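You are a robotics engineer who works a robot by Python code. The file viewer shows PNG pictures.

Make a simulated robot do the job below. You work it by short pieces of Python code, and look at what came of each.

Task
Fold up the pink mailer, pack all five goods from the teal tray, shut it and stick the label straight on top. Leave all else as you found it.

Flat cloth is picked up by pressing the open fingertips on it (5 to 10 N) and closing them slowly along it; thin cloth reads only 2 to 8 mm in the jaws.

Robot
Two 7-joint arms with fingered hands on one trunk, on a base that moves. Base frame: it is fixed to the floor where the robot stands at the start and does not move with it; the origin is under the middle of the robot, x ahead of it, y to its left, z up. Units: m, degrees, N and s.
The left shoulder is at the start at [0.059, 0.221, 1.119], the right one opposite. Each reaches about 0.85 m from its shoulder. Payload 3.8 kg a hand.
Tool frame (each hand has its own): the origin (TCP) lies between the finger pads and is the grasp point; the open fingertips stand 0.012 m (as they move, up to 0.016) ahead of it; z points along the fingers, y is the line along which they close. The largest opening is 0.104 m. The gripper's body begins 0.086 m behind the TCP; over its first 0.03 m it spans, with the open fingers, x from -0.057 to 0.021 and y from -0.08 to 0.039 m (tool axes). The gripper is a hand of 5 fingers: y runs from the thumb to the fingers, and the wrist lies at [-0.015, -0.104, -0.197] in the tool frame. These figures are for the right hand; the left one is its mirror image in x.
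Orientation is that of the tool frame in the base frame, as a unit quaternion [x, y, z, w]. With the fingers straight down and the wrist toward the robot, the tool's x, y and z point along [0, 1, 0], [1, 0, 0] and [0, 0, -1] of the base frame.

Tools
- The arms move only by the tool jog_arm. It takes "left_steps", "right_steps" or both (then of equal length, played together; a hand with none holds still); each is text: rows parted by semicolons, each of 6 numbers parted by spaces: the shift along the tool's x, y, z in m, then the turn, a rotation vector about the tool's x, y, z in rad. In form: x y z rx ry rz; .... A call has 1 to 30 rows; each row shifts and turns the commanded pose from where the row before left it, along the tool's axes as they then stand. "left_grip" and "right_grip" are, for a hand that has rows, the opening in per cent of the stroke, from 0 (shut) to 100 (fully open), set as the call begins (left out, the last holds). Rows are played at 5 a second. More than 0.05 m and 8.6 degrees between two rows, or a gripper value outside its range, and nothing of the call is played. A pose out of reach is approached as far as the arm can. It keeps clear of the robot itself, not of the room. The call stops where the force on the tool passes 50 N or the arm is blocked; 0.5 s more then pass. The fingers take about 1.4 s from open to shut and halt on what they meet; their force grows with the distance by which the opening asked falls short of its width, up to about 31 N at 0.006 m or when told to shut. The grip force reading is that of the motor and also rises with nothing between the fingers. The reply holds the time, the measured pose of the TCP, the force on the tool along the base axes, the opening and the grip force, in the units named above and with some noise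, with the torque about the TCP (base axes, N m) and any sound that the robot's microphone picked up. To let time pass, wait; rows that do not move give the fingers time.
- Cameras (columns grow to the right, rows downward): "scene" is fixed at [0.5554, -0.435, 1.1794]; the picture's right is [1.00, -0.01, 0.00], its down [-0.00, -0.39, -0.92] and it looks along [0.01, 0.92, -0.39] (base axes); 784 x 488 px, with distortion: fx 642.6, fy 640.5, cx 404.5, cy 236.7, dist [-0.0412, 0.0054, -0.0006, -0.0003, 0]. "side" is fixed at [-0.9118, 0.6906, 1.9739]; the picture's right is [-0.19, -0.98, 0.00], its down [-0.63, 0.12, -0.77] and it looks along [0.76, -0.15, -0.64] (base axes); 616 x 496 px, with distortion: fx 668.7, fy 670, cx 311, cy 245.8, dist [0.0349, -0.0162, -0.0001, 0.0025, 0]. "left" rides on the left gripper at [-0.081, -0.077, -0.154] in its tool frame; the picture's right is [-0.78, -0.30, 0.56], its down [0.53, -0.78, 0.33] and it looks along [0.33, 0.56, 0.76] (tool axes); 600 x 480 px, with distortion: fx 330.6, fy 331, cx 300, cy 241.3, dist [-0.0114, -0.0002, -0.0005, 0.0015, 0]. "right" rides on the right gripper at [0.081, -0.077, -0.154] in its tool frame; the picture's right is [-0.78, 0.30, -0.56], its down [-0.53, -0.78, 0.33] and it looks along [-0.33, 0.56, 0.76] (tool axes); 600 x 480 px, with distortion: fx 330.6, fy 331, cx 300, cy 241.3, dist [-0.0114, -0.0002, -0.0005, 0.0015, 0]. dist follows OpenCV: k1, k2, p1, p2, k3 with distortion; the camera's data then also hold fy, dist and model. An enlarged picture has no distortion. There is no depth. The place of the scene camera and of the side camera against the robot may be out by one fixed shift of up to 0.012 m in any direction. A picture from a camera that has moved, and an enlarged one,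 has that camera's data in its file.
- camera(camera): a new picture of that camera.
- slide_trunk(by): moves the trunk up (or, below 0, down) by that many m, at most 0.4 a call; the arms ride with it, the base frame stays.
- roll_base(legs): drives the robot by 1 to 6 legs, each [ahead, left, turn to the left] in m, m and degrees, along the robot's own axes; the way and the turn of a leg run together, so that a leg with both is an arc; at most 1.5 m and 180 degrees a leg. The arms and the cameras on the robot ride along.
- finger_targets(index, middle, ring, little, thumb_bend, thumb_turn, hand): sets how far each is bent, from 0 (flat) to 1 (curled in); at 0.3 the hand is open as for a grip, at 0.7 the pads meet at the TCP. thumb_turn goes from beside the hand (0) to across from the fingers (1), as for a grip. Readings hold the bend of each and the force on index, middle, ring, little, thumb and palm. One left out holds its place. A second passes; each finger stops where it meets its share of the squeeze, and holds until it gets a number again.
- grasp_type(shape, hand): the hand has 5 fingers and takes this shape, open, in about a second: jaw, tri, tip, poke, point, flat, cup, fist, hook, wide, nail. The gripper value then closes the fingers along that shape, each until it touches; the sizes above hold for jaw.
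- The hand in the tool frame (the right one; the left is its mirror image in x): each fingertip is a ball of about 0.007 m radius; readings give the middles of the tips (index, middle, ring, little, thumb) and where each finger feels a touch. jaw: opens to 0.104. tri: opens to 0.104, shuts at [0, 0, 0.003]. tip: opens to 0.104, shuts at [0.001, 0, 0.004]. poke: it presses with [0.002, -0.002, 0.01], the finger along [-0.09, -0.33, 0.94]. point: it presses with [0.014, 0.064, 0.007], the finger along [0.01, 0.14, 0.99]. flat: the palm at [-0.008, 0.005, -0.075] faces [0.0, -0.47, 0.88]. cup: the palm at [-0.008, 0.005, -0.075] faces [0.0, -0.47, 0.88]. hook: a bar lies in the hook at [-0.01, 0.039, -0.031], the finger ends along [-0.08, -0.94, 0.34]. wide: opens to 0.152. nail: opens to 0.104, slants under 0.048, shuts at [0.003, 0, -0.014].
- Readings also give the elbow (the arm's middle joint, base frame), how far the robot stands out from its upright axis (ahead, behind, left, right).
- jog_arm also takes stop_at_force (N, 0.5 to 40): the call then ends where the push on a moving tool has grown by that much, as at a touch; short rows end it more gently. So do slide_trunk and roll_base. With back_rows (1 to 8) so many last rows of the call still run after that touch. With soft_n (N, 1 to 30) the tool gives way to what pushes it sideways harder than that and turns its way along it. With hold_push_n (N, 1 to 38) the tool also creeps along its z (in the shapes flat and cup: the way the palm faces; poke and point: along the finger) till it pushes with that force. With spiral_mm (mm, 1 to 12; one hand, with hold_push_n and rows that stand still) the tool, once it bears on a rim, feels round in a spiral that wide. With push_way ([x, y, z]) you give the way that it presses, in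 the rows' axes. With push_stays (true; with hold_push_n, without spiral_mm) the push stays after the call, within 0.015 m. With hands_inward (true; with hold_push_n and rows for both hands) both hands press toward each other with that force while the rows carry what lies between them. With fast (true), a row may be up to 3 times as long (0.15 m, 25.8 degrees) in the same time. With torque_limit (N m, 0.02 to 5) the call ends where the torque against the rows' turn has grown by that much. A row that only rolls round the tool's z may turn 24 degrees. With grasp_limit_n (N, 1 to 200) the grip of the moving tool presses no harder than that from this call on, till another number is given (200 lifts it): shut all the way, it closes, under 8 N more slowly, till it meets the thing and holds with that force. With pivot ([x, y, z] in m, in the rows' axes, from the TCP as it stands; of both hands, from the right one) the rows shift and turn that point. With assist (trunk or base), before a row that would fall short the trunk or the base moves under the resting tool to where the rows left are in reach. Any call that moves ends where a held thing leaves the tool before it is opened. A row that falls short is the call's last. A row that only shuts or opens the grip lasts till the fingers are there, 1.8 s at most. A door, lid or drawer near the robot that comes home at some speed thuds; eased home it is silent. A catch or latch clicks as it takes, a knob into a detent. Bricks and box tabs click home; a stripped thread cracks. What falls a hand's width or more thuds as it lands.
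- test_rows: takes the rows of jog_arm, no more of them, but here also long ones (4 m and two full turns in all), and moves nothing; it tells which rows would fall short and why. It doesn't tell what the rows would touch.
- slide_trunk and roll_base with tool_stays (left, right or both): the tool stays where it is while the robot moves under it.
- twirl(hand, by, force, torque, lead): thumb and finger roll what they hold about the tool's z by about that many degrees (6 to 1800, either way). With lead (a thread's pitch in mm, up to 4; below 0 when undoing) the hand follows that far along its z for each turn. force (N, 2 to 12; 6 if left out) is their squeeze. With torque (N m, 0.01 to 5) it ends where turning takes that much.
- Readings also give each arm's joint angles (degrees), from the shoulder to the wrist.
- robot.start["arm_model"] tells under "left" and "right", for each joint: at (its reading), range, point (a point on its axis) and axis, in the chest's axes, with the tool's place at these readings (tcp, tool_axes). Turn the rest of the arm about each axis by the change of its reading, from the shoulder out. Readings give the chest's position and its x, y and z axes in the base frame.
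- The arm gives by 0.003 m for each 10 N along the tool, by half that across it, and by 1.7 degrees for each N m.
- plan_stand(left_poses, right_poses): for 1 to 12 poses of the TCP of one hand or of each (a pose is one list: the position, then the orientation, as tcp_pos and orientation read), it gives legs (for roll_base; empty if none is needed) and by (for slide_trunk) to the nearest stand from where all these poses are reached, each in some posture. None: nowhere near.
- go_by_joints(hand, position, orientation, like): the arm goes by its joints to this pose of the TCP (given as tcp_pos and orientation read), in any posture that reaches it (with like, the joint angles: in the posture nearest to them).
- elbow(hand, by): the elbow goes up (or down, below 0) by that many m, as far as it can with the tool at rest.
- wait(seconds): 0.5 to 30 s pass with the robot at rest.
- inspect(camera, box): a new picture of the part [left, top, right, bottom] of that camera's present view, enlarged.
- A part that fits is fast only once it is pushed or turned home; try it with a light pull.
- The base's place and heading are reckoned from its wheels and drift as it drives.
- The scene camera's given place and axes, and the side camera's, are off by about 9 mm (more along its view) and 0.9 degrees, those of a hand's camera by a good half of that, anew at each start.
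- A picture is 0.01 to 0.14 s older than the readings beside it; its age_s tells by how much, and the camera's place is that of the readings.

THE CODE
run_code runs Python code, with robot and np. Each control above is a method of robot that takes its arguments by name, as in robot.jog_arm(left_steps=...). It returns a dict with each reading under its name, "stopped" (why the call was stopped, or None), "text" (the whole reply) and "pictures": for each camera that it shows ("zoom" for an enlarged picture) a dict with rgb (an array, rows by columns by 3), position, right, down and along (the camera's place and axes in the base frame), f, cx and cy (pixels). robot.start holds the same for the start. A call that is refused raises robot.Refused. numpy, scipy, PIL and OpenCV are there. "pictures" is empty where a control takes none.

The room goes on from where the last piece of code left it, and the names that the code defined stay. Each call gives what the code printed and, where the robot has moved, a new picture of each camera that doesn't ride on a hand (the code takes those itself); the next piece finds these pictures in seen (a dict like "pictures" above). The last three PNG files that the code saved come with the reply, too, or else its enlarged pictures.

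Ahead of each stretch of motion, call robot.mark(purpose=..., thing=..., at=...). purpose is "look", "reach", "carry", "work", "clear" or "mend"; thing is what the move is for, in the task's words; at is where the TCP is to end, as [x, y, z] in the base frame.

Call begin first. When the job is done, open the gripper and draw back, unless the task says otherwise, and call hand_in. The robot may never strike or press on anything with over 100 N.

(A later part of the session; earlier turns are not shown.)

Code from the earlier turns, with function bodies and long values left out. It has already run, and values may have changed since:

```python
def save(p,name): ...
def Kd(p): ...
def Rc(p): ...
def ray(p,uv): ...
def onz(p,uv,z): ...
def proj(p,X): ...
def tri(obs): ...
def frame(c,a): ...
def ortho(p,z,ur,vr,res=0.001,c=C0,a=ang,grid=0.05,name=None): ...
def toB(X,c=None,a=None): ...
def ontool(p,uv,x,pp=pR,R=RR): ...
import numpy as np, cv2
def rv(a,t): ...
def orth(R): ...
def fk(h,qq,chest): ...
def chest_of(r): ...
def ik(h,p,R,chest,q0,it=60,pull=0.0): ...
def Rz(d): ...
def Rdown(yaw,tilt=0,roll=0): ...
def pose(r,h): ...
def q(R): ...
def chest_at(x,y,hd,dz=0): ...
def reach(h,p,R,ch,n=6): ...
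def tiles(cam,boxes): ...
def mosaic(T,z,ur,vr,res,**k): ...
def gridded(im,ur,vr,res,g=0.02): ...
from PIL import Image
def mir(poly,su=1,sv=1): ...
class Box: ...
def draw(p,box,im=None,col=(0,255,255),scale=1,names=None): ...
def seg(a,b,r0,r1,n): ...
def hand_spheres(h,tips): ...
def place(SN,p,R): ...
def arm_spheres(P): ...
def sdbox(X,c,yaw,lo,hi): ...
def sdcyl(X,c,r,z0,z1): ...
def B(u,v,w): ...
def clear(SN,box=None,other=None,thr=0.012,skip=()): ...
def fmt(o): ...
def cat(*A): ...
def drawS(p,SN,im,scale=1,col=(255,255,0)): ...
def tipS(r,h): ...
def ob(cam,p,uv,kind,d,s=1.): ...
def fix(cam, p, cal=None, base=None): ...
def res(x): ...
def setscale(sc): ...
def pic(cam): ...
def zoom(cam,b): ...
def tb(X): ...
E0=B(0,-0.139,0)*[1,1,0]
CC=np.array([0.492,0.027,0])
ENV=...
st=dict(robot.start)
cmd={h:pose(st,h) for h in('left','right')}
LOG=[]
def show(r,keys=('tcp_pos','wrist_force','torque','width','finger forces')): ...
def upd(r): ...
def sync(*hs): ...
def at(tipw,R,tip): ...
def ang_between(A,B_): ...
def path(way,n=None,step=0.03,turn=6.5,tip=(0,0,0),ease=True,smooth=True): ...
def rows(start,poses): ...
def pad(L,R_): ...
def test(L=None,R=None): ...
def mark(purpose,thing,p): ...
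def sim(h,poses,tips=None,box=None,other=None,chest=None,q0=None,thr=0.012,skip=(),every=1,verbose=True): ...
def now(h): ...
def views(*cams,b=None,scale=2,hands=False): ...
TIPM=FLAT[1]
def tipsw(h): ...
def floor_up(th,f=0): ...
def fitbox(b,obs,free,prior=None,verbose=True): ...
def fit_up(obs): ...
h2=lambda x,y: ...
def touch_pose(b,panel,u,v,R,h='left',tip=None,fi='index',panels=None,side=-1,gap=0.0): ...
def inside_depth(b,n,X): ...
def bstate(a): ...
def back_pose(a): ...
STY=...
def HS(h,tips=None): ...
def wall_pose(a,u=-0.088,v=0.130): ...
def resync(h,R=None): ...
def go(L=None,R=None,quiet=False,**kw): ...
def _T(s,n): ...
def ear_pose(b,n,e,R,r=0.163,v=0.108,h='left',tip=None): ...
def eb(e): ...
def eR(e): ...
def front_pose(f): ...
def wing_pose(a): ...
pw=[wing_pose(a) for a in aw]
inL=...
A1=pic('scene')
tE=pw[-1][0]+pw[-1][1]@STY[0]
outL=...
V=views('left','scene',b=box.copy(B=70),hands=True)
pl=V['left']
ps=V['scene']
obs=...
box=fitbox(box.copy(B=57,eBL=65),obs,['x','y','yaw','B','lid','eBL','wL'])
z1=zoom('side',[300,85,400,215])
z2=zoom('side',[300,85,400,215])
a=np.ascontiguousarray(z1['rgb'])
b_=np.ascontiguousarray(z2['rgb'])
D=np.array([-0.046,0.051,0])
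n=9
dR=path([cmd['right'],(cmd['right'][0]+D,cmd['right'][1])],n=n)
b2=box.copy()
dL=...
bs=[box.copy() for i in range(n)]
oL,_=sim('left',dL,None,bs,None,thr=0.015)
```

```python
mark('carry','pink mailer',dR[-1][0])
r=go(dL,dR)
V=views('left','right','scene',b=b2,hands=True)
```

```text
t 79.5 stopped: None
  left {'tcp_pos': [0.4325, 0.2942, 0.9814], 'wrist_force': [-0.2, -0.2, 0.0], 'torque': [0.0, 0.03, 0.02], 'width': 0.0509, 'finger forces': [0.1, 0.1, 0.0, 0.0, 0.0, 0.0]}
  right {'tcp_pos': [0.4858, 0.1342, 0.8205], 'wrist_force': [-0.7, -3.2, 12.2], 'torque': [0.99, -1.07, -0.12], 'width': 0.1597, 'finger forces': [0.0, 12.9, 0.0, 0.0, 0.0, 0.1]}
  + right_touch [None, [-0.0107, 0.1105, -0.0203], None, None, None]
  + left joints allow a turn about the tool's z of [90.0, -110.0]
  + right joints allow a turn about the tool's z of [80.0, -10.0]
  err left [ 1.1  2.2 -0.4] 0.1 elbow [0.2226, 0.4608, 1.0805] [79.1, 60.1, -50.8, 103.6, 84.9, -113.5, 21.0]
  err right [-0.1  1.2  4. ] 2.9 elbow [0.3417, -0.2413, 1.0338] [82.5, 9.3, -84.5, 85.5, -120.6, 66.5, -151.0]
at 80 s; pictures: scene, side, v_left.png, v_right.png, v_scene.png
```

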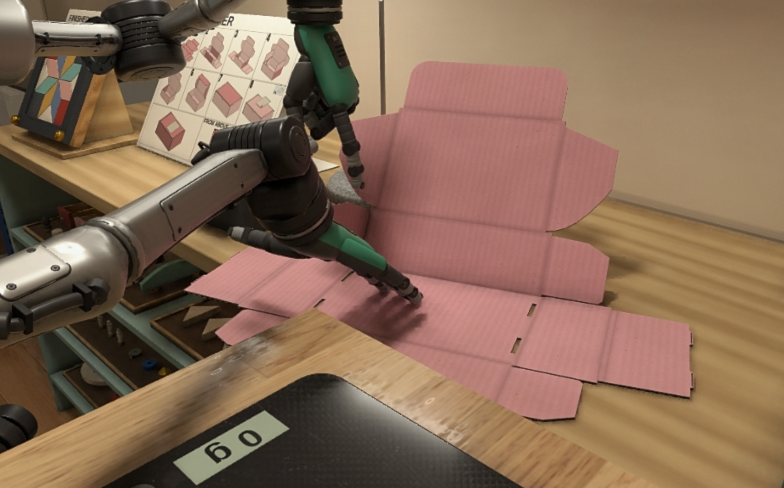

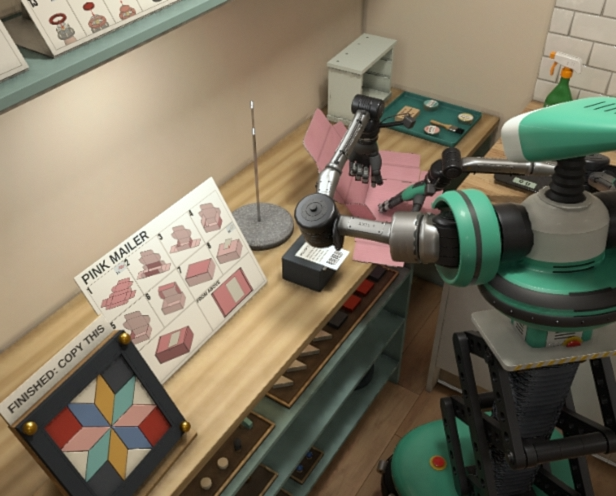

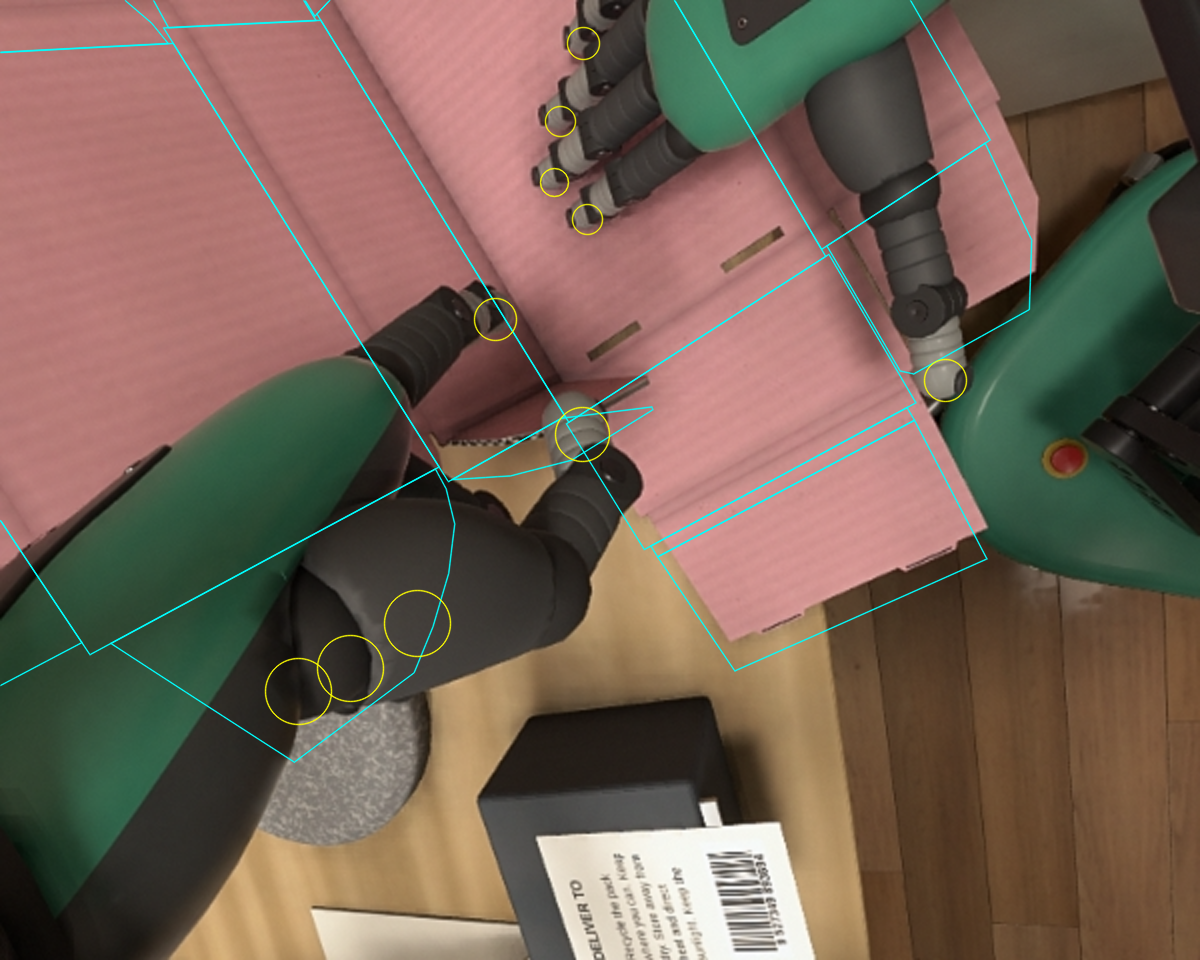

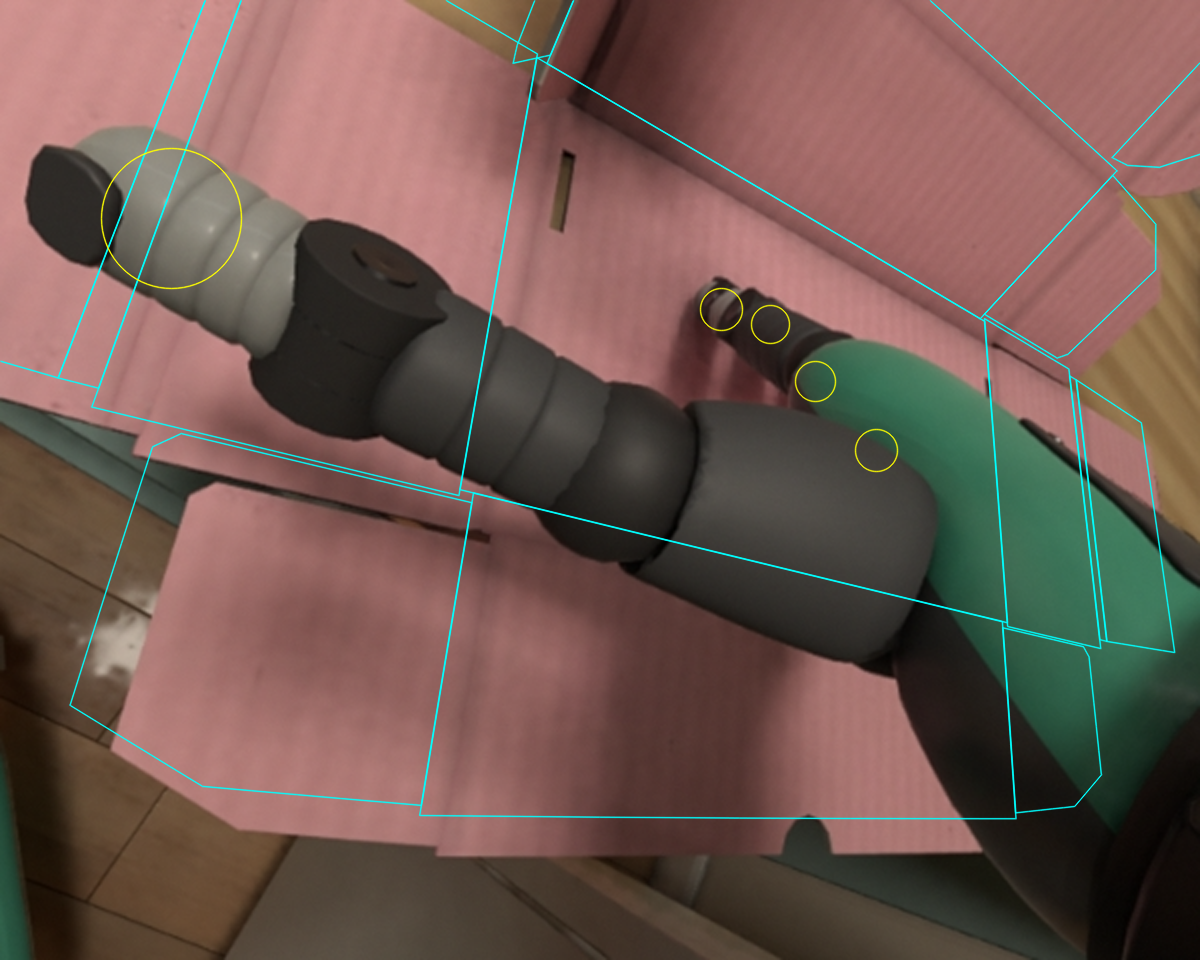

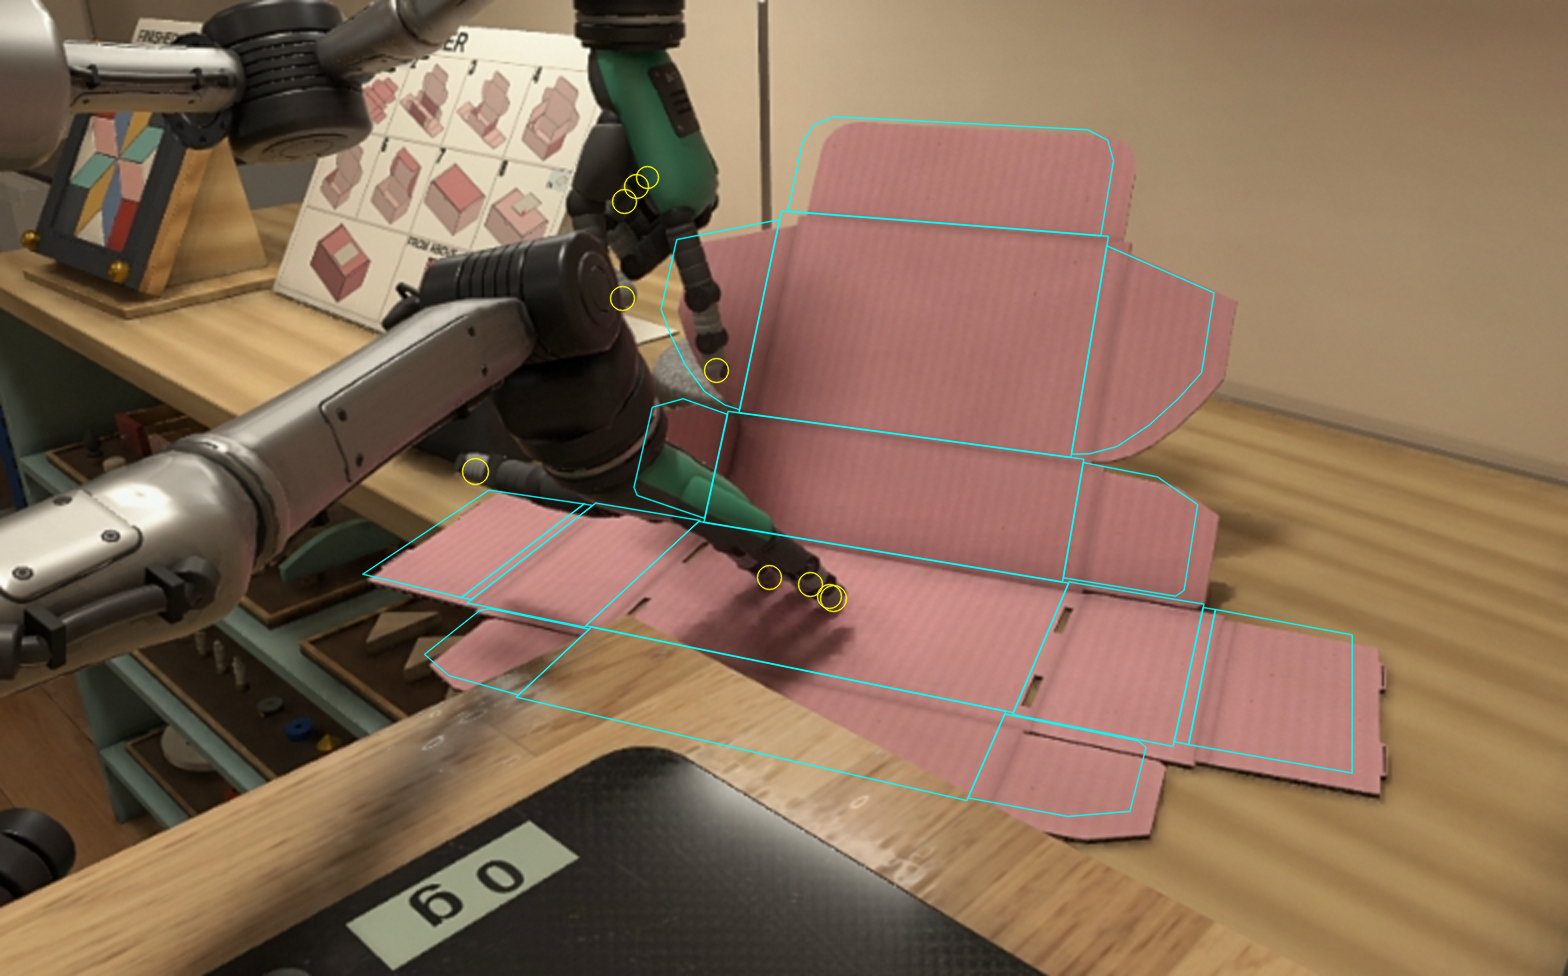

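```python
pl=V['left']; ps=V['scene']; pr=V['right']
obs=[(pl,h2(753,249),'floor',(-110,-36.8)),(pl,h2(614,341),'floor',(-110,36.8)),(pl,h2(729,642),'iL',(-267.5,64)),(pl,h2(987,526),'iL',(-267.5,-64)),
(pr,h2(563,191),'floor',(-110,36.8)),(pr,h2(437,855),'F',(-112.5,-142)),(pr,h2(112,747),'eFL',(-179,-125)),
(ps,h2(1064,619),'floor',(110,36.8)),(ps,h2(1032,691),'floor',(110,-36.8)),(ps,h2(1378,647),'iR',(267.5,64)),(ps,h2(1381,793),'iR',(267.5,-64)),(ps,h2(371,578),'iL',(-267.5,-64)),(ps,h2(1238,302),'wR',(170,249)),(ps,h2(1218,517),'eBR',(179,125))]
box=fitbox(b2,obs,['x','y','yaw','B'])
print('counter corner',box.inv(CC),'edge',box.inv(E0))
RV=box.Rh(4,-48,0)
hold=at(box.P(-0.025,0.028,0.009),RV,STY[0])
resync('right'); p,R=cmd['right']; tR=p+R@TIPM; print(box.inv(tR))
R5=box.Rh(56,-12); n=13
toF=path([cmd['right'],at(np.r_[tR[:2],0.8243+0.03]+box.R@np.array([0,-0.01,0]),R,TIPM),at(box.P(-0.085,-0.09,0.06),box.Rh(63,-12),TIPM),at(box.P(-0.128,-0.16,0.04),R5,TIPM),at(box.P(-0.126,-0.175,-0.005),R5,TIPM),at(box.P(-0.118,-0.162,-0.024),R5,TIPM)],tip=TIPM,n=n)
toH=[cmd['left']]*2+path([cmd['left'],at(box.P(-0.045,0.03,0.09),box.Rh(4,-44),STY[0]),at(box.P(-0.025,0.028,0.04),RV,STY[0]),hold],tip=STY[0],n=n-2)
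oL,qL=sim('left',toH,None,box,None,thr=0.012)
oR,qR=sim('right',toF,None,box,oL,thr=0.015)
fs=[6,16,28,41,54,67,80,93,106,118,129,139,148,156,163,168,171]
def front_pose(f):
    R=box.Rh(np.interp(f,[0,50,120],[56,60,80]),np.interp(f,[0,90,171],[-12,-8,-22]))
    return touch_pose(box.copy(F=f),'F',np.interp(f,[0,45,110],[-0.100,-0.092,-0.055]),np.interp(f,[0,40,90,171],[-0.134,-0.126,-0.122,-0.120]),R,h='right',tip=TIPM,fi=['index','middle','ring'],panels=['F','eFL'])
pf=[front_pose(f) for f in fs]
print([box.inv(p+R@TIPM)[0].round(3).tolist() for p,R in pf])
sim('right',pf,None,[box.copy(F=f) for f in fs],oL[-1],q0=qR,thr=0.015,skip=[(a,c) for a in('index','middle','ring') for c in('F','eFL')])
print([fmt(clear(oL[-1],box.copy(F=f),thr=0.02,skip=['floor','bench'])) for f in(120,140,171)])
```

```text
fit [0.5885 0.178  0.8243] -22.8 [0. 0. 0.] {'B': 54.6, 'lid': 1.0, 'wL': 9.3, 'eBL': 72.2} res mm [ 0.5  3.2  1.1  2.2  1.3  1.8  0.3  3.3  3.1  0.2  4.7  0.2  2.3  0.8 -0.   1.   0.4  0.1 -0.3  2.5 -1.7  1.3 -0.1  1.9 -0.4  0.   0.8 -0.1]
counter corner [[-0.0305 -0.1766 -0.8243]] edge [[ 0.0237 -0.1088 -0.8243]]
[[-0.0347  0.0194 -0.0111]]
12  index/floor:2 index/bench:5 ('q', [84.0, 41.0, -69.0, 77.0, 79.0, -108.0, 15.0], 'elb', [0.29, 0.39, 1.06])
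0  middle/floor:3 middle/bench:6 ring/floor:10 index/floor:11 ring/bench:13 index/bench:14 
12  index/eFL:13 ('q', [78.0, 32.0, -92.0, 131.0, -136.0, 82.0, -113.0], 'elb', [0.3, -0.35, 1.02])
[[-0.099, -0.137, -0.038], [-0.097, -0.139, -0.019], [-0.095, -0.136, 0.001], [-0.093, -0.128, 0.018], [-0.087, -0.118, 0.033], [-0.079, -0.104, 0.044], [-0.072, -0.09, 0.049], [-0.065, -0.078, 0.052], [-0.057, -0.066, 0.052], [-0.055, -0.056, 0.049], [-0.055, -0.047, 0.045], [-0.055, -0.04, 0.04], [-0.055, -0.034, 0.035], [-0.055, -0.03, 0.029], [-0.055, -0.026, 0.024], [-0.055, -0.025, 0.02], [-0.055, -0.024, 0.018]]
15  middle/floor:13 
16  middle/floor:11 middle/bench:14 ('q', [90.0, 10.0, -84.0, 85.0, -104.0, 79.0, -162.0], 'elb', [0.35, -0.24, 1.07])
['', 'thumb/F:20', 'index/F:19']
at 80 s; pictures: none, as the robot has not moved
```

```python
toF=path([cmd['right'],at(np.r_[tR[:2],0.8243+0.03]+box.R@np.array([0,-0.01,0]),R,TIPM),at(box.P(-0.085,-0.09,0.062),box.Rh(63,-12),TIPM),at(box.P(-0.126,-0.16,0.042),R5,TIPM),at(box.P(-0.122,-0.175,-0.008),R5,TIPM),at(box.P(-0.110,-0.158,-0.034),R5,TIPM)],tip=TIPM,n=n)
mark('reach','pink mailer',toF[-1][0])
r=go(toH,toF); sync('right')
def press(h,N,nrows=7,way=(0,0,-1),**k):
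    w=[round(float(x),3) for x in cmd[h][1].T@np.array(way,float)]
    return go([cmd[h]]*nrows if h=='left' else None,[cmd[h]]*nrows if h=='right' else None,hold_push_n=N,push_way=w,**k)
mark('work','pink mailer',pf[-1][0])
r=press('left',17,8); print(box.inv(tipsw('left'))[0],st['left_bend'])
r=go(None,pf[:10]); print(st.get('right_touch'))
V=views('left','scene',b=box.copy(F=118),hands=True)
```

```text
t 83.3 stopped: None
  left {'tcp_pos': [0.5015, 0.2504, 0.887], 'wrist_force': [-0.3, 1.6, 0.6], 'torque': [0.01, 0.02, -0.01], 'width': 0.0509, 'finger forces': [0.0, 0.0, 0.0, 0.0, 0.0, 0.1]}
  right {'tcp_pos': [0.328, 0.0205, 0.7916], 'wrist_force': [0.2, -1.0, -0.2], 'torque': [0.03, 0.0, 0.01], 'width': 0.1589, 'finger forces': [0.0, 0.0, 0.0, 0.1, 0.1, 0.0]}
  + left joints allow a turn about the tool's z of [60.0, -100.0]
  + right joints allow a turn about the tool's z of [320.0, -40.0]
  err left [-0.2 -0.6 -1. ] 0.5 elbow [0.2916, 0.4005, 1.088] [90.9, 43.2, -80.3, 78.2, 85.5, -102.5, 15.8]
  err right [-1.9 -4.2 -2.4] 0.5 elbow [0.3004, -0.3534, 1.0146] [76.1, 32.4, -92.5, 129.0, -137.3, 80.2, -114.8]
t 85.4 stopped: None
  left {'tcp_pos': [0.502, 0.2509, 0.88], 'wrist_force': [-4.3, 3.1, 16.8], 'torque': [-0.41, -1.12, 0.11], 'width': 0.0501, 'finger forces': [16.8, 0.2, 0.0, 0.1, 0.1, 0.1]}
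  right {'tcp_pos': [0.3253, 0.0204, 0.7918], 'wrist_force': [-0.2, -0.8, 0.5], 'torque': [0.01, 0.0, -0.04], 'width': 0.1589, 'finger forces': [0.1, 0.0, 0.0, 0.0, 0.0, 0.0]}
  + left_mean force [-3.4, 2.13, 12.96]
  + left_touch [[-0.0102, 0.103, -0.0229], None, None, None, None]
  + right_mean force [-0.08, -0.07, 0.03]
  + left joints allow a turn about the tool's z of [60.0, -100.0]
  err left [ 0.3 -0.1 -8. ] 2.5 elbow [0.2859, 0.4011, 1.0842] [89.7, 44.2, -79.7, 79.3, 84.8, -100.1, 15.9]
[-0.0224  0.027   0.0043] [0.02, 1.0, 1.0, 1.0, 1.0, 0.78]
t 87.9 stopped: None
  left {'tcp_pos': [0.5053, 0.2492, 0.8805], 'wrist_force': [4.9, 0.9, 12.6], 'torque': [-0.39, -1.22, 0.24], 'width': 0.0471, 'finger forces': [12.6, 0.0, 0.1, 0.1, 0.0, 0.0]}
  right {'tcp_pos': [0.4458, 0.0644, 0.8774], 'wrist_force': [-2.4, -3.8, 0.2], 'torque': [-0.01, 0.03, -0.03], 'width': 0.1586, 'finger forces': [0.0, 3.8, 0.1, 0.0, 0.0, 0.0]}
  + left_touch [[-0.0118, 0.0991, -0.0193], None, None, None, None]
  + right_touch [None, [-0.0086, 0.1163, -0.0211], None, None, None]
  + right joints allow a turn about the tool's z of [140.0, -10.0]
  err right [-2.3  0.9 -1.5] 0.3 elbow [0.332, -0.3083, 1.068] [87.9, 22.9, -82.0, 102.6, -109.0, 73.2, -157.2]
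[None, [-0.0086, 0.1163, -0.0211], None, None, None]
at 88 s; pictures: scene, side, v_left.png, v_scene.png
```

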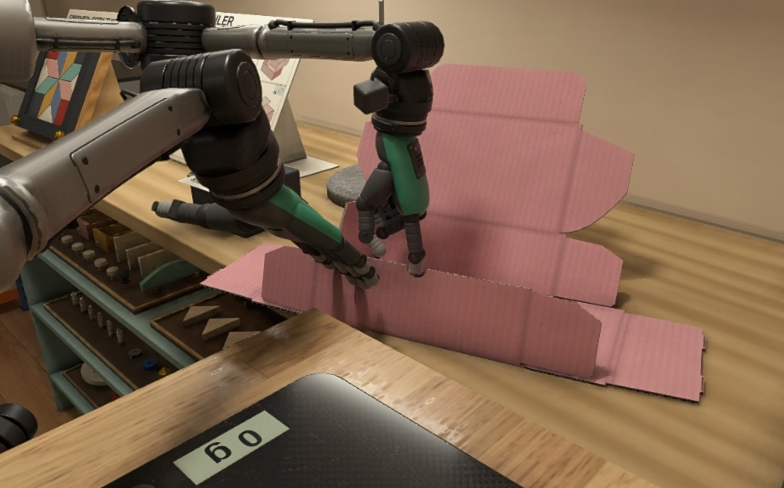

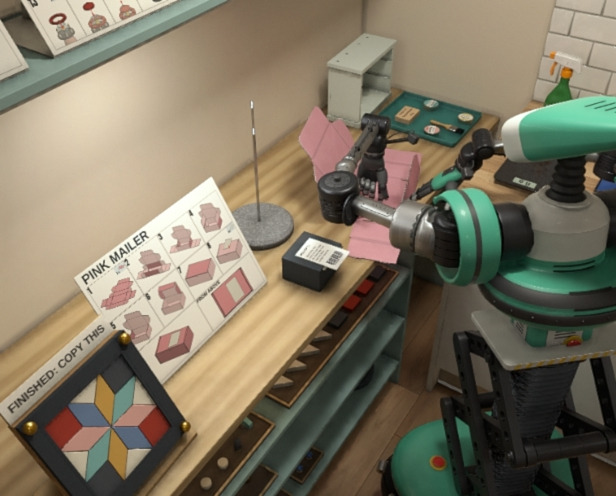

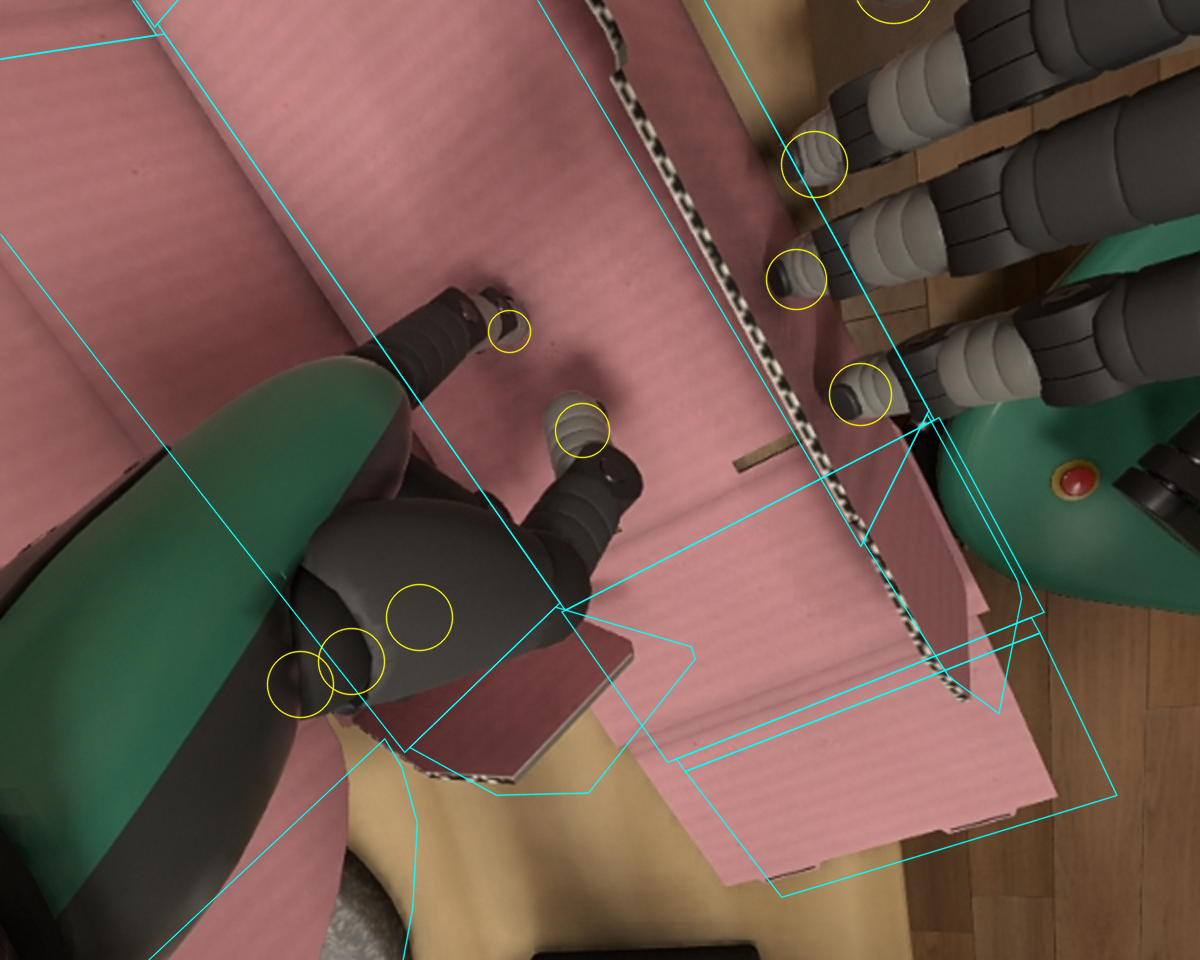

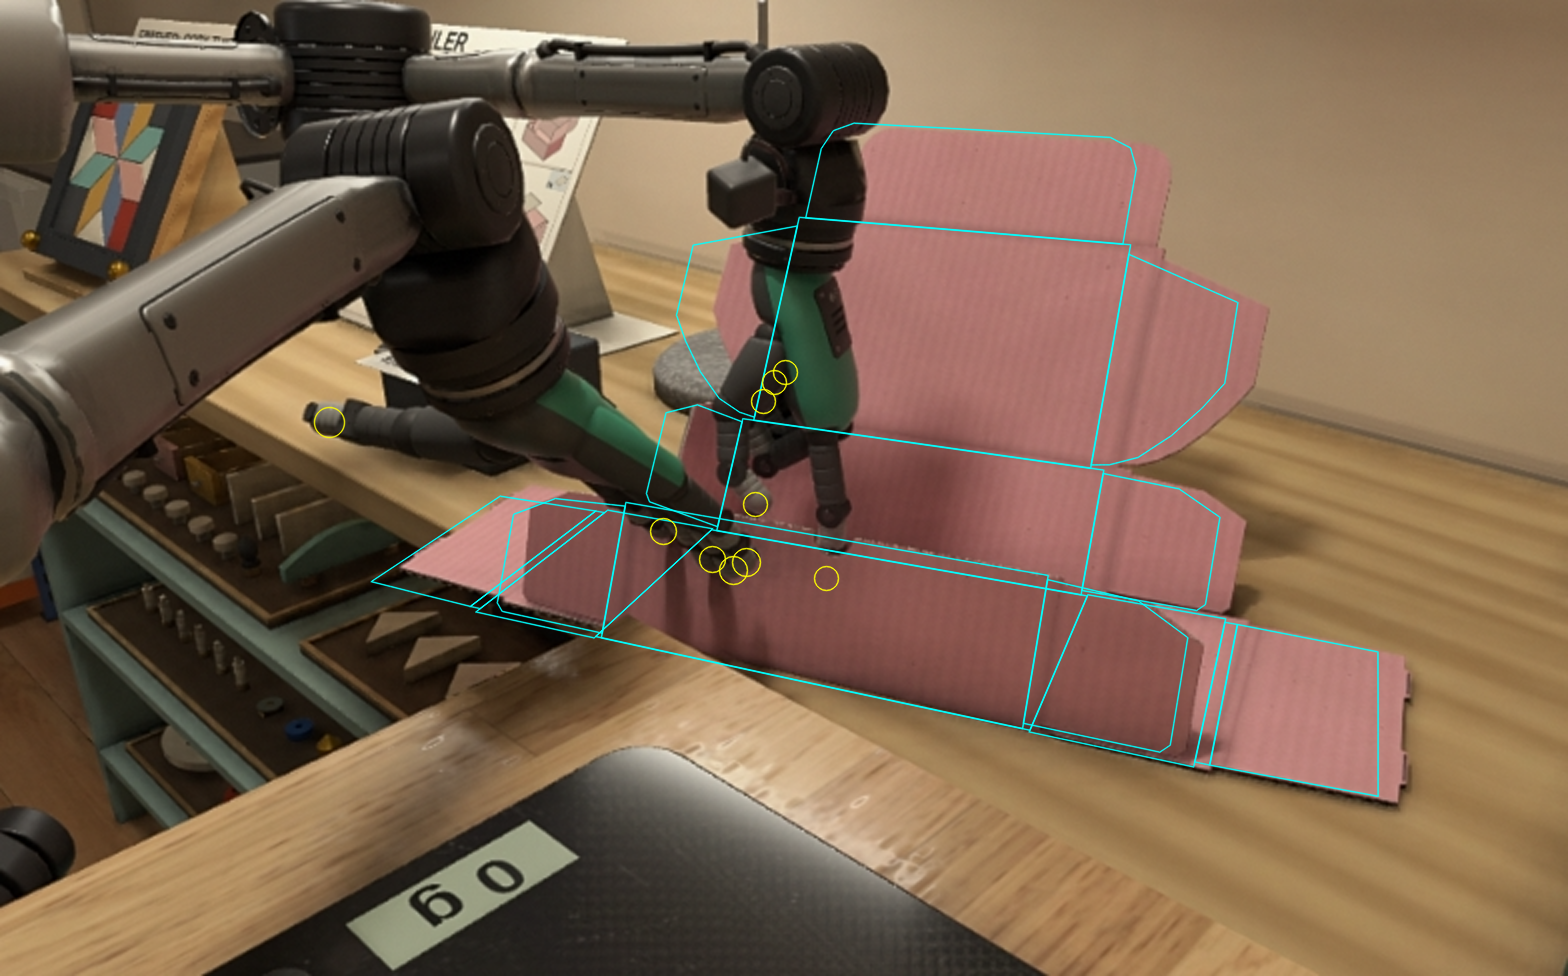

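```python
pl=V['left']; ps=V['scene']
obs=[(pl,h2(738,466),'floor',(-110,-22.5)),(pl,h2(727,886),'iL',(-267.5,64)),(pl,h2(1057,796),'iL',(-267.5,-64)),(pl,h2(964,698),'eFL',(-179,-125),-1.5),(pl,h2(514,779),'eBL',(-179,125),-1.5),
(ps,h2(1405,656),'iR',(267.5,64)),(ps,h2(1398,800),'iR',(267.5,-64)),(ps,h2(401,568),'iL',(-267.5,-64)),(ps,h2(1269,308),'wR',(170,249)),(ps,h2(1246,521),'eBR',(179,125)),(ps,h2(1203,643),'eFR',(179,-125),-3),(ps,h2(1063,577),'F',(112.5,-142),-3)]
box=fitbox(box.copy(F=105),obs,['x','y','yaw','B','F','eBL'])
p,R=pose(st,'right'); Rf,tf=box.T('F'); c=(p+R@np.array(st['right_fingertips'][1])-tf)@Rf; print('tip in wall frame',c,'hold',box.inv(tipsw('left'))[0])
f0=box.a['F']; u0,v0=c[0],c[1]
fs=[114,124,134,143,151,158,164,169,172]
def front_pose(f):
    R=box.Rh(np.interp(f,[f0,150],[82,85]),np.interp(f,[f0,172],[-13,-24]))
    return touch_pose(box.copy(F=f),'F',u0,np.interp(f,[f0,150],[v0,min(v0,-0.122)]),R,h='right',tip=TIPM,fi=['index','middle','ring'],panels=['F'],gap=-0.002)
pf=[front_pose(f) for f in fs]; print(box.inv(cmd['right'][0]+cmd['right'][1]@TIPM),[box.inv(p+R@TIPM)[0].round(3).tolist() for p,R in pf])
sim('right',pf,None,[box.copy(F=f) for f in fs],now('left'),thr=0.010,skip=[(a,c) for a in('index','middle','ring') for c in('F','eFL')])
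print([fmt(clear(now('left'),box.copy(F=f),thr=0.02,skip=['floor','bench'])) for f in(120,140,155,171)])
```

```text
fit [0.6014 0.1809 0.8243] -24.84 [0. 0. 0.] {'B': 52.7, 'lid': 1.0, 'wL': 9.3, 'eBL': 72.7, 'F': 110.5} res mm [-0.7  1.2  0.6 -0.1 -0.8 -1.3  0.6  1.9  0.  -0.  -0.7  1.1 -0.2  1.3  0.5  1.8 -0.5  0.1  0.1 -0.2  1.3 -0.6  0.3 -0.4]
tip in wall frame [-0.064  -0.1206 -0.0104] hold [-0.0352  0.0177  0.0059]
[[-0.0634 -0.0658  0.0493]] [[-0.064, -0.058, 0.049], [-0.064, -0.049, 0.046], [-0.064, -0.041, 0.042], [-0.064, -0.035, 0.037], [-0.064, -0.03, 0.032], [-0.064, -0.026, 0.027], [-0.064, -0.024, 0.022], [-0.064, -0.022, 0.018], [-0.064, -0.021, 0.015]]
6  middle/other_thumb:9 
7  middle/other_thumb:9 
8  middle/floor:8 middle/other_thumb:8 wrist/other_cam:9 ('q', [91.0, 5.0, -84.0, 78.0, -103.0, 80.0, -168.0], 'elb', [0.35, -0.22, 1.08])
['', 'thumb/F:8', 'thumb/F:15 index/F:16', 'index/F:11']
at 88 s; pictures: none, as the robot has not moved
```

```python
r=go(None,pf+[pf[-1]]*3); print(st.get('right_touch'),st['right_mean force'])
V=views('left',b=box.copy(F=171),hands=True); Image.open('v_left.png').save('a.png')
fb=[164,152,138,124,112,101,91,82,74]
pb=[front_pose(f) for f in fb]
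mark('clear','pink mailer',pb[-1][0])
r=go(None,pb[:7],quiet=True); print(91,st['right_finger forces'])
if max(st['right_finger forces'])>0.3:
    r=go(None,pb[7:],quiet=True); print(74,st['right_finger forces'])
V=views('left','scene',b=box.copy(F=85),hands=True)
```

```text
t 90.8 stopped: None
  left {'tcp_pos': [0.5026, 0.2501, 0.8812], 'wrist_force': [-0.8, 3.5, 9.4], 'torque': [-0.18, -0.87, 0.38], 'width': 0.0519, 'finger forces': [10.4, 0.0, 0.1, 0.0, 0.0, 0.0]}
  right {'tcp_pos': [0.4693, 0.103, 0.8724], 'wrist_force': [-9.0, -9.4, 12.3], 'torque': [1.14, -0.67, 0.29], 'width': 0.1594, 'finger forces': [0.1, 17.2, 0.0, 0.0, 0.0, 0.0]}
  + left_mean force [2.4, 2.92, 11.11]
  + left_touch [[-0.0125, 0.1057, -0.0251], None, None, None, None]
  + right_mean force [-7.98, -11.09, 15.5]
  + right_touch [None, [-0.0103, 0.1192, -0.0282], None, None, None]
  + right joints allow a turn about the tool's z of [100.0, 0.0]
  err right [-3.9  0.1  7. ] 3.0 elbow [0.3497, -0.2312, 1.0751] [90.5, 7.5, -83.5, 81.2, -103.2, 78.3, -167.5]
[None, [-0.0103, 0.1192, -0.0282], None, None, None] [-7.98, -11.09, 15.5]
91 [0.0, 0.0, 0.0, 0.1, 0.0, 0.0]
at 93 s; pictures: scene, side, a.png, v_left.png, v_scene.png
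```

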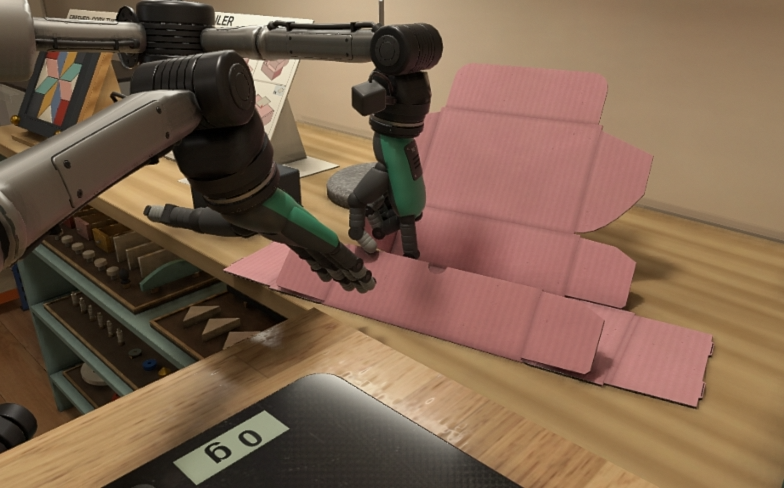

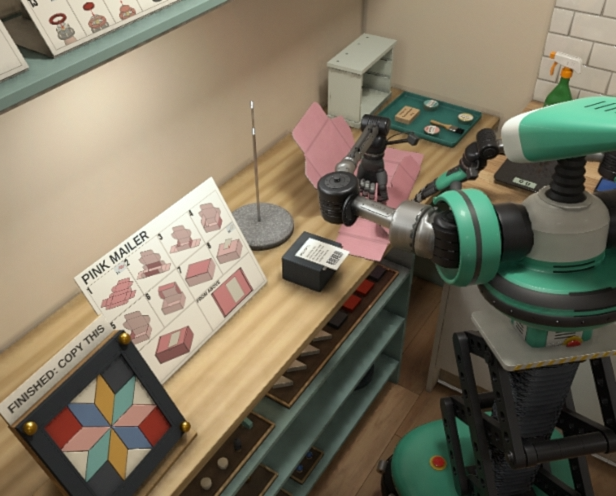

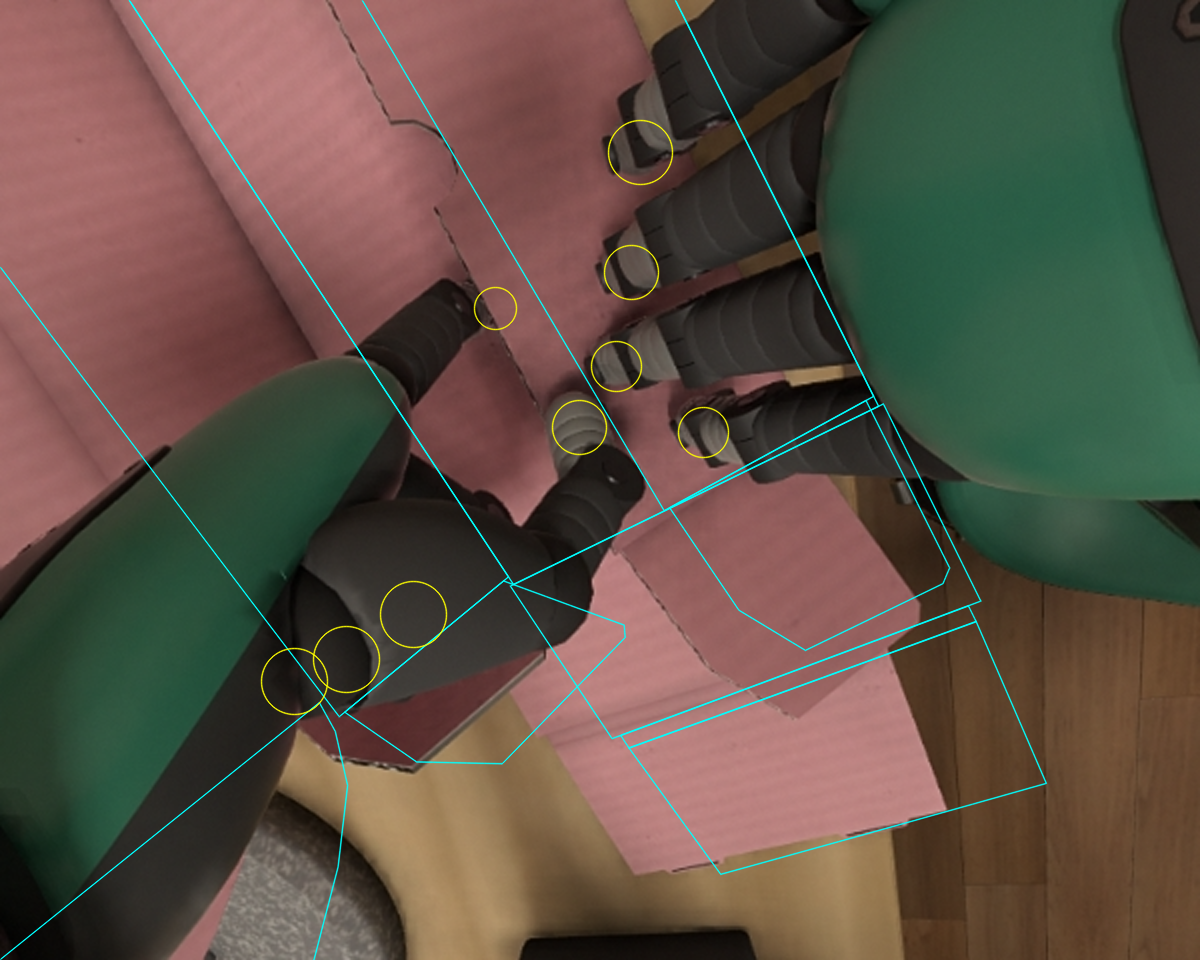

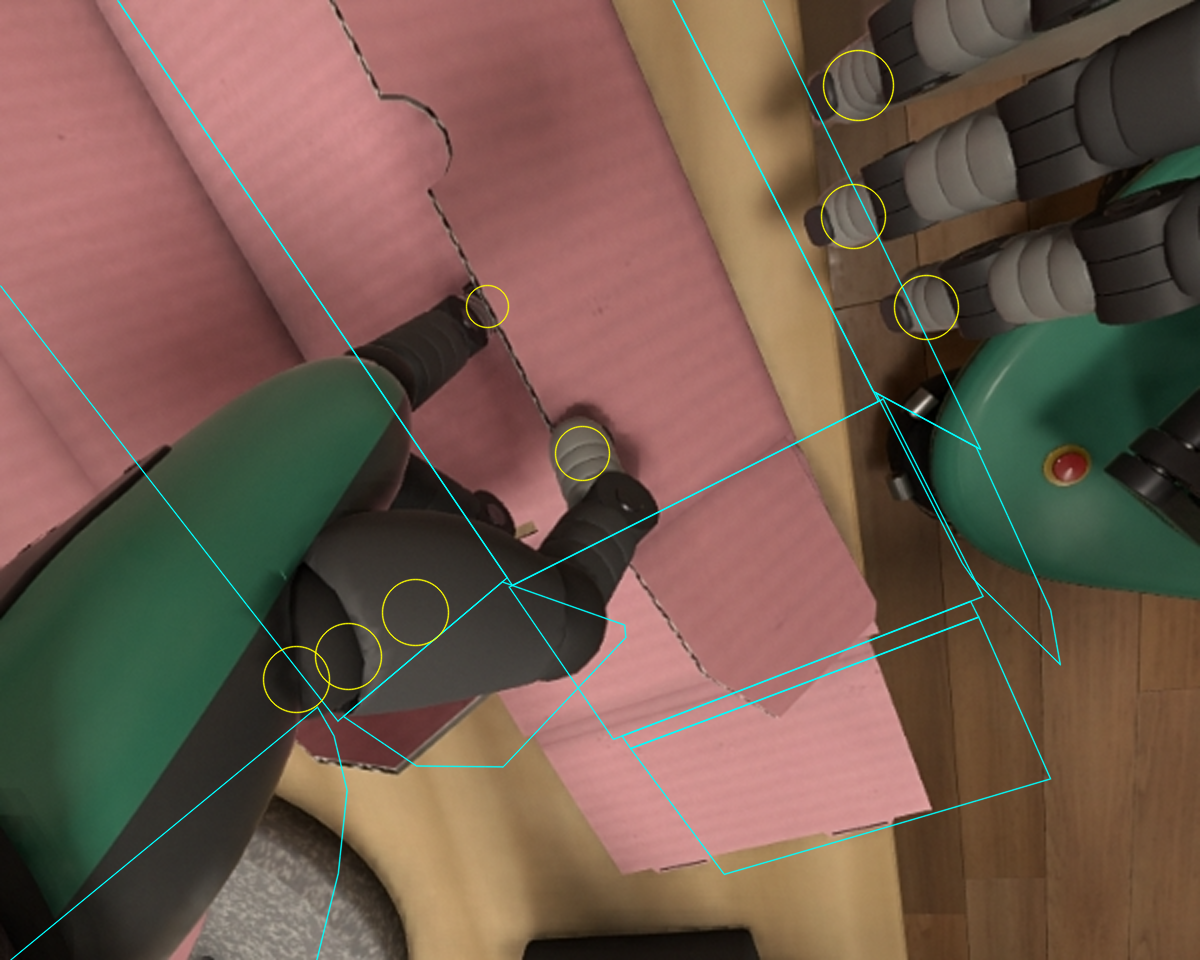

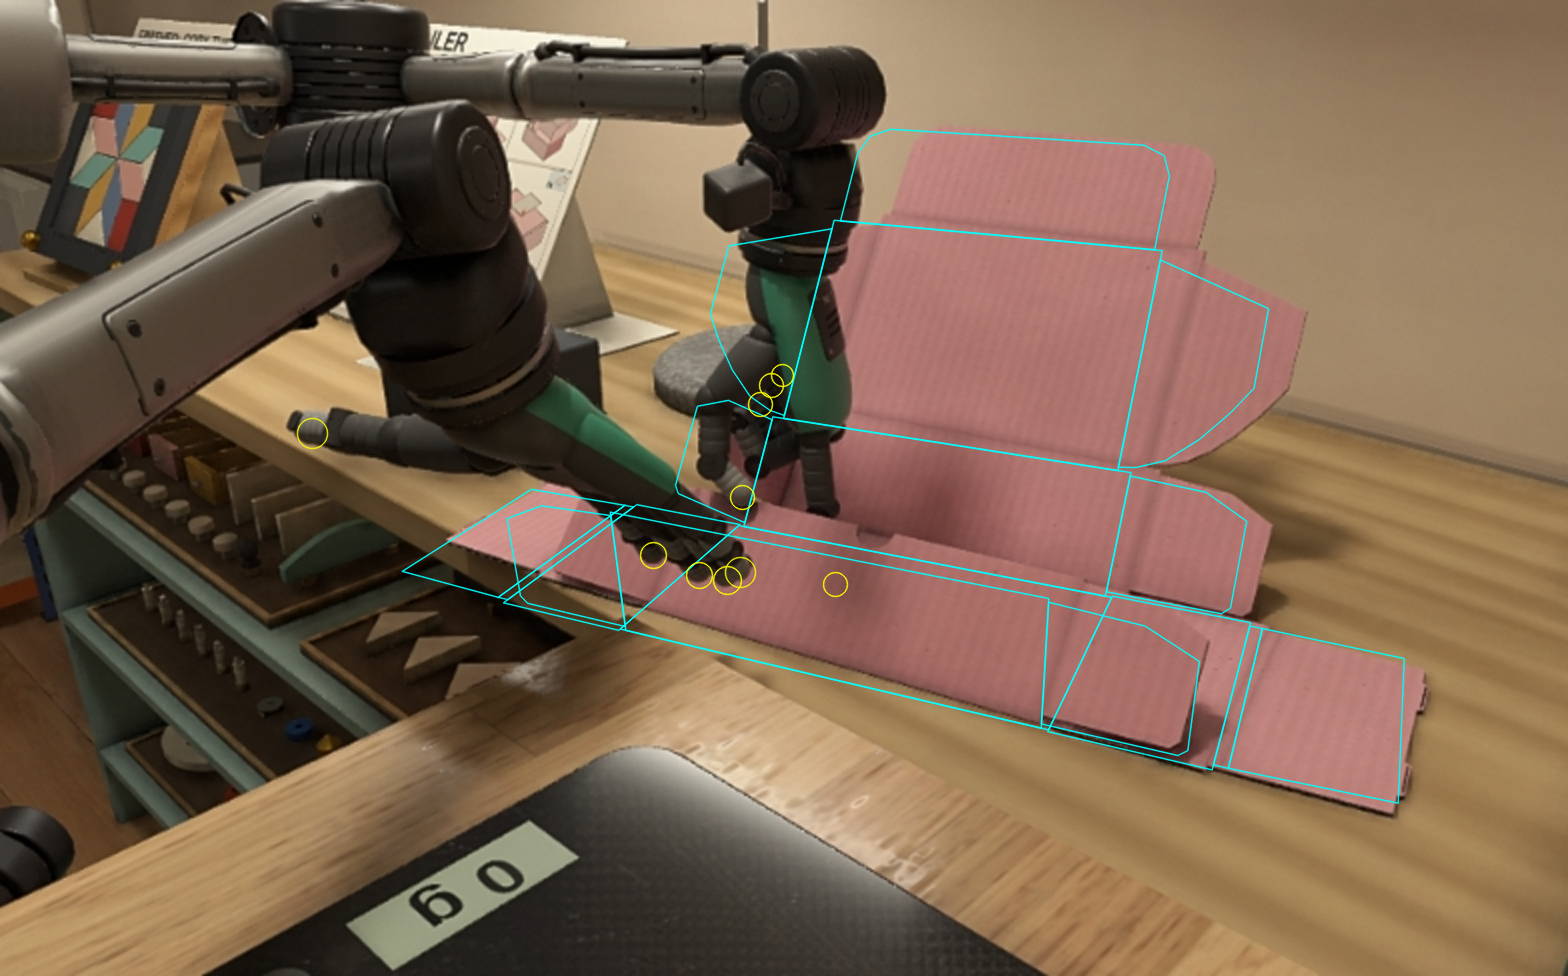

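```python
pl=V['left']; ps=V['scene']
obs=[(pl,h2(622,875),'iL',(-267.5,64)),(pl,h2(932,809),'iL',(-267.5,-64)),(pl,h2(779,716),'eFL',(-179,-125),-3),(pl,h2(707,675),'eFL',(-155,-137.5),-3),(pl,h2(431,190),'F',(-10.5,-142),-3),(pl,h2(381,97),'F',(10.5,-142),-3),(pl,h2(398,770),'eBL',(-179,125),-1.5),
(ps,h2(1424,670),'iR',(267.5,64)),(ps,h2(1394,811),'iR',(267.5,-64)),(ps,h2(447,540),'iL',(-267.5,-64)),(ps,h2(1306,312),'wR',(170,249)),(ps,h2(1272,524),'eBR',(179,125)),(ps,h2(1206,638),'eFR',(179,-125),-3),(ps,h2(1086,580),'F',(112.5,-142),-3)]
box=fitbox(box.copy(F=135),obs,['x','y','yaw','B','F','eBL'])
print(st['left_finger forces'],st['left_wrist_force'],st.get('left_touch'),box.inv(tipsw('left')),box.inv(tipsw('right')))
l=LOG[-2]; print(l['t'],l['left_finger forces']); p,R=pose(l,'right'); print('R tip when pressing',box.inv(p+R@np.array(l['right_fingertips'][1])),box.inv(p+R@np.array(l['right_touch'][1])))
print('edge',box.inv(E0))
```

```text
fit [0.6133 0.194  0.8243] -29.97 [0. 0. 0.] {'B': 53.0, 'lid': 1.0, 'wL': 9.3, 'eBL': 73.6, 'F': 135.1} res mm [ 2.   1.7  0.9  1.2 -4.   1.5 -0.6  2.2  0.4 -1.6  1.2 -1.4 -0.2  0.1  0.2 -0.4 -0.4  0.2  0.2  1.6 -0.2 -0.4  0.1  0.4  3.5  2.2 -1.1 -1.9]
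[12.7, 0.0, 0.0, 0.0, 2.1, 0.0] [-3.5, 4.0, 13.1] [[-0.0125, 0.1033, -0.0262], None, None, None, [-0.0239, 0.0318, -0.0223]] [[-0.0355  0.0001  0.0017]
 [-0.0907  0.0108  0.0992]
 [-0.0923  0.0262  0.1053]
 [-0.0919  0.0382  0.1082]
 [-0.082  -0.0238  0.0561]] [[-0.0833 -0.1075  0.0567]
 [-0.0596 -0.1017  0.0491]
 [-0.0371 -0.1097  0.0556]
 [-0.0174 -0.1289  0.0736]
 [-0.1838 -0.2199  0.1437]]
90.8 [10.4, 0.0, 0.1, 0.0, 0.0, 0.0]
R tip when pressing [[-0.0674 -0.0361  0.0329]] [[-0.07   -0.0293  0.0316]]
edge [[ 0.0236 -0.1312 -0.8243]]
at 93 s; pictures: none, as the robot has not moved
```

```python
sync('right'); u0=-0.055
def front_pose(f):
    return touch_pose(box.copy(F=f),'F',u0,-0.122,box.Rh(86,np.interp(f,[70,135],[-12,-18])),h='right',tip=TIPM,fi=['index','middle','ring'],panels=['F'])
pin=path([cmd['right'],front_pose(110),front_pose(133)],n=4,tip=TIPM)
sim('right',pin,None,box,now('left'),thr=0.008,skip=['F'])
p,R=cmd['left']; t=p+R@STY[0]
Rn=rv(box.R[:,0],np.radians(-13))@box.Rh(9,-60,0)
print(ang_between(R,box.Rh(9,-48)))
pl_=path([cmd['left'],at(t,Rn,STY[0])],n=4,tip=STY[0])
o,_=sim('left',pl_,None,box.copy(F=72),None,thr=0.012,skip=['floor','bench'])
print([fmt(clear(o[-1],box.copy(F=f),thr=0.02,skip=['floor','bench'])) for f in(135,120,105)])
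test(pl_)
```

```text
3  index/other_thumb:1 middle/other_thumb:5 ('q', [91.0, 10.0, -83.0, 85.0, -105.0, 77.0, -162.0], 'elb', [0.35, -0.25, 1.08])
2.176479742817156
3   ('q', [93.0, 23.0, -84.0, 36.0, 92.0, -113.0, -10.0], 'elb', [0.33, 0.31, 1.09])
['thumb/F:5', 'thumb/F:19', '']
every row is in reach
left fingertips at the last pose, as now bent (base frame): [[0.579, 0.211, 0.818], [0.573, 0.261, 0.918], [0.582, 0.275, 0.92], [0.589, 0.285, 0.919], [0.549, 0.223, 0.886]]
at 93 s; pictures: scene, side
```

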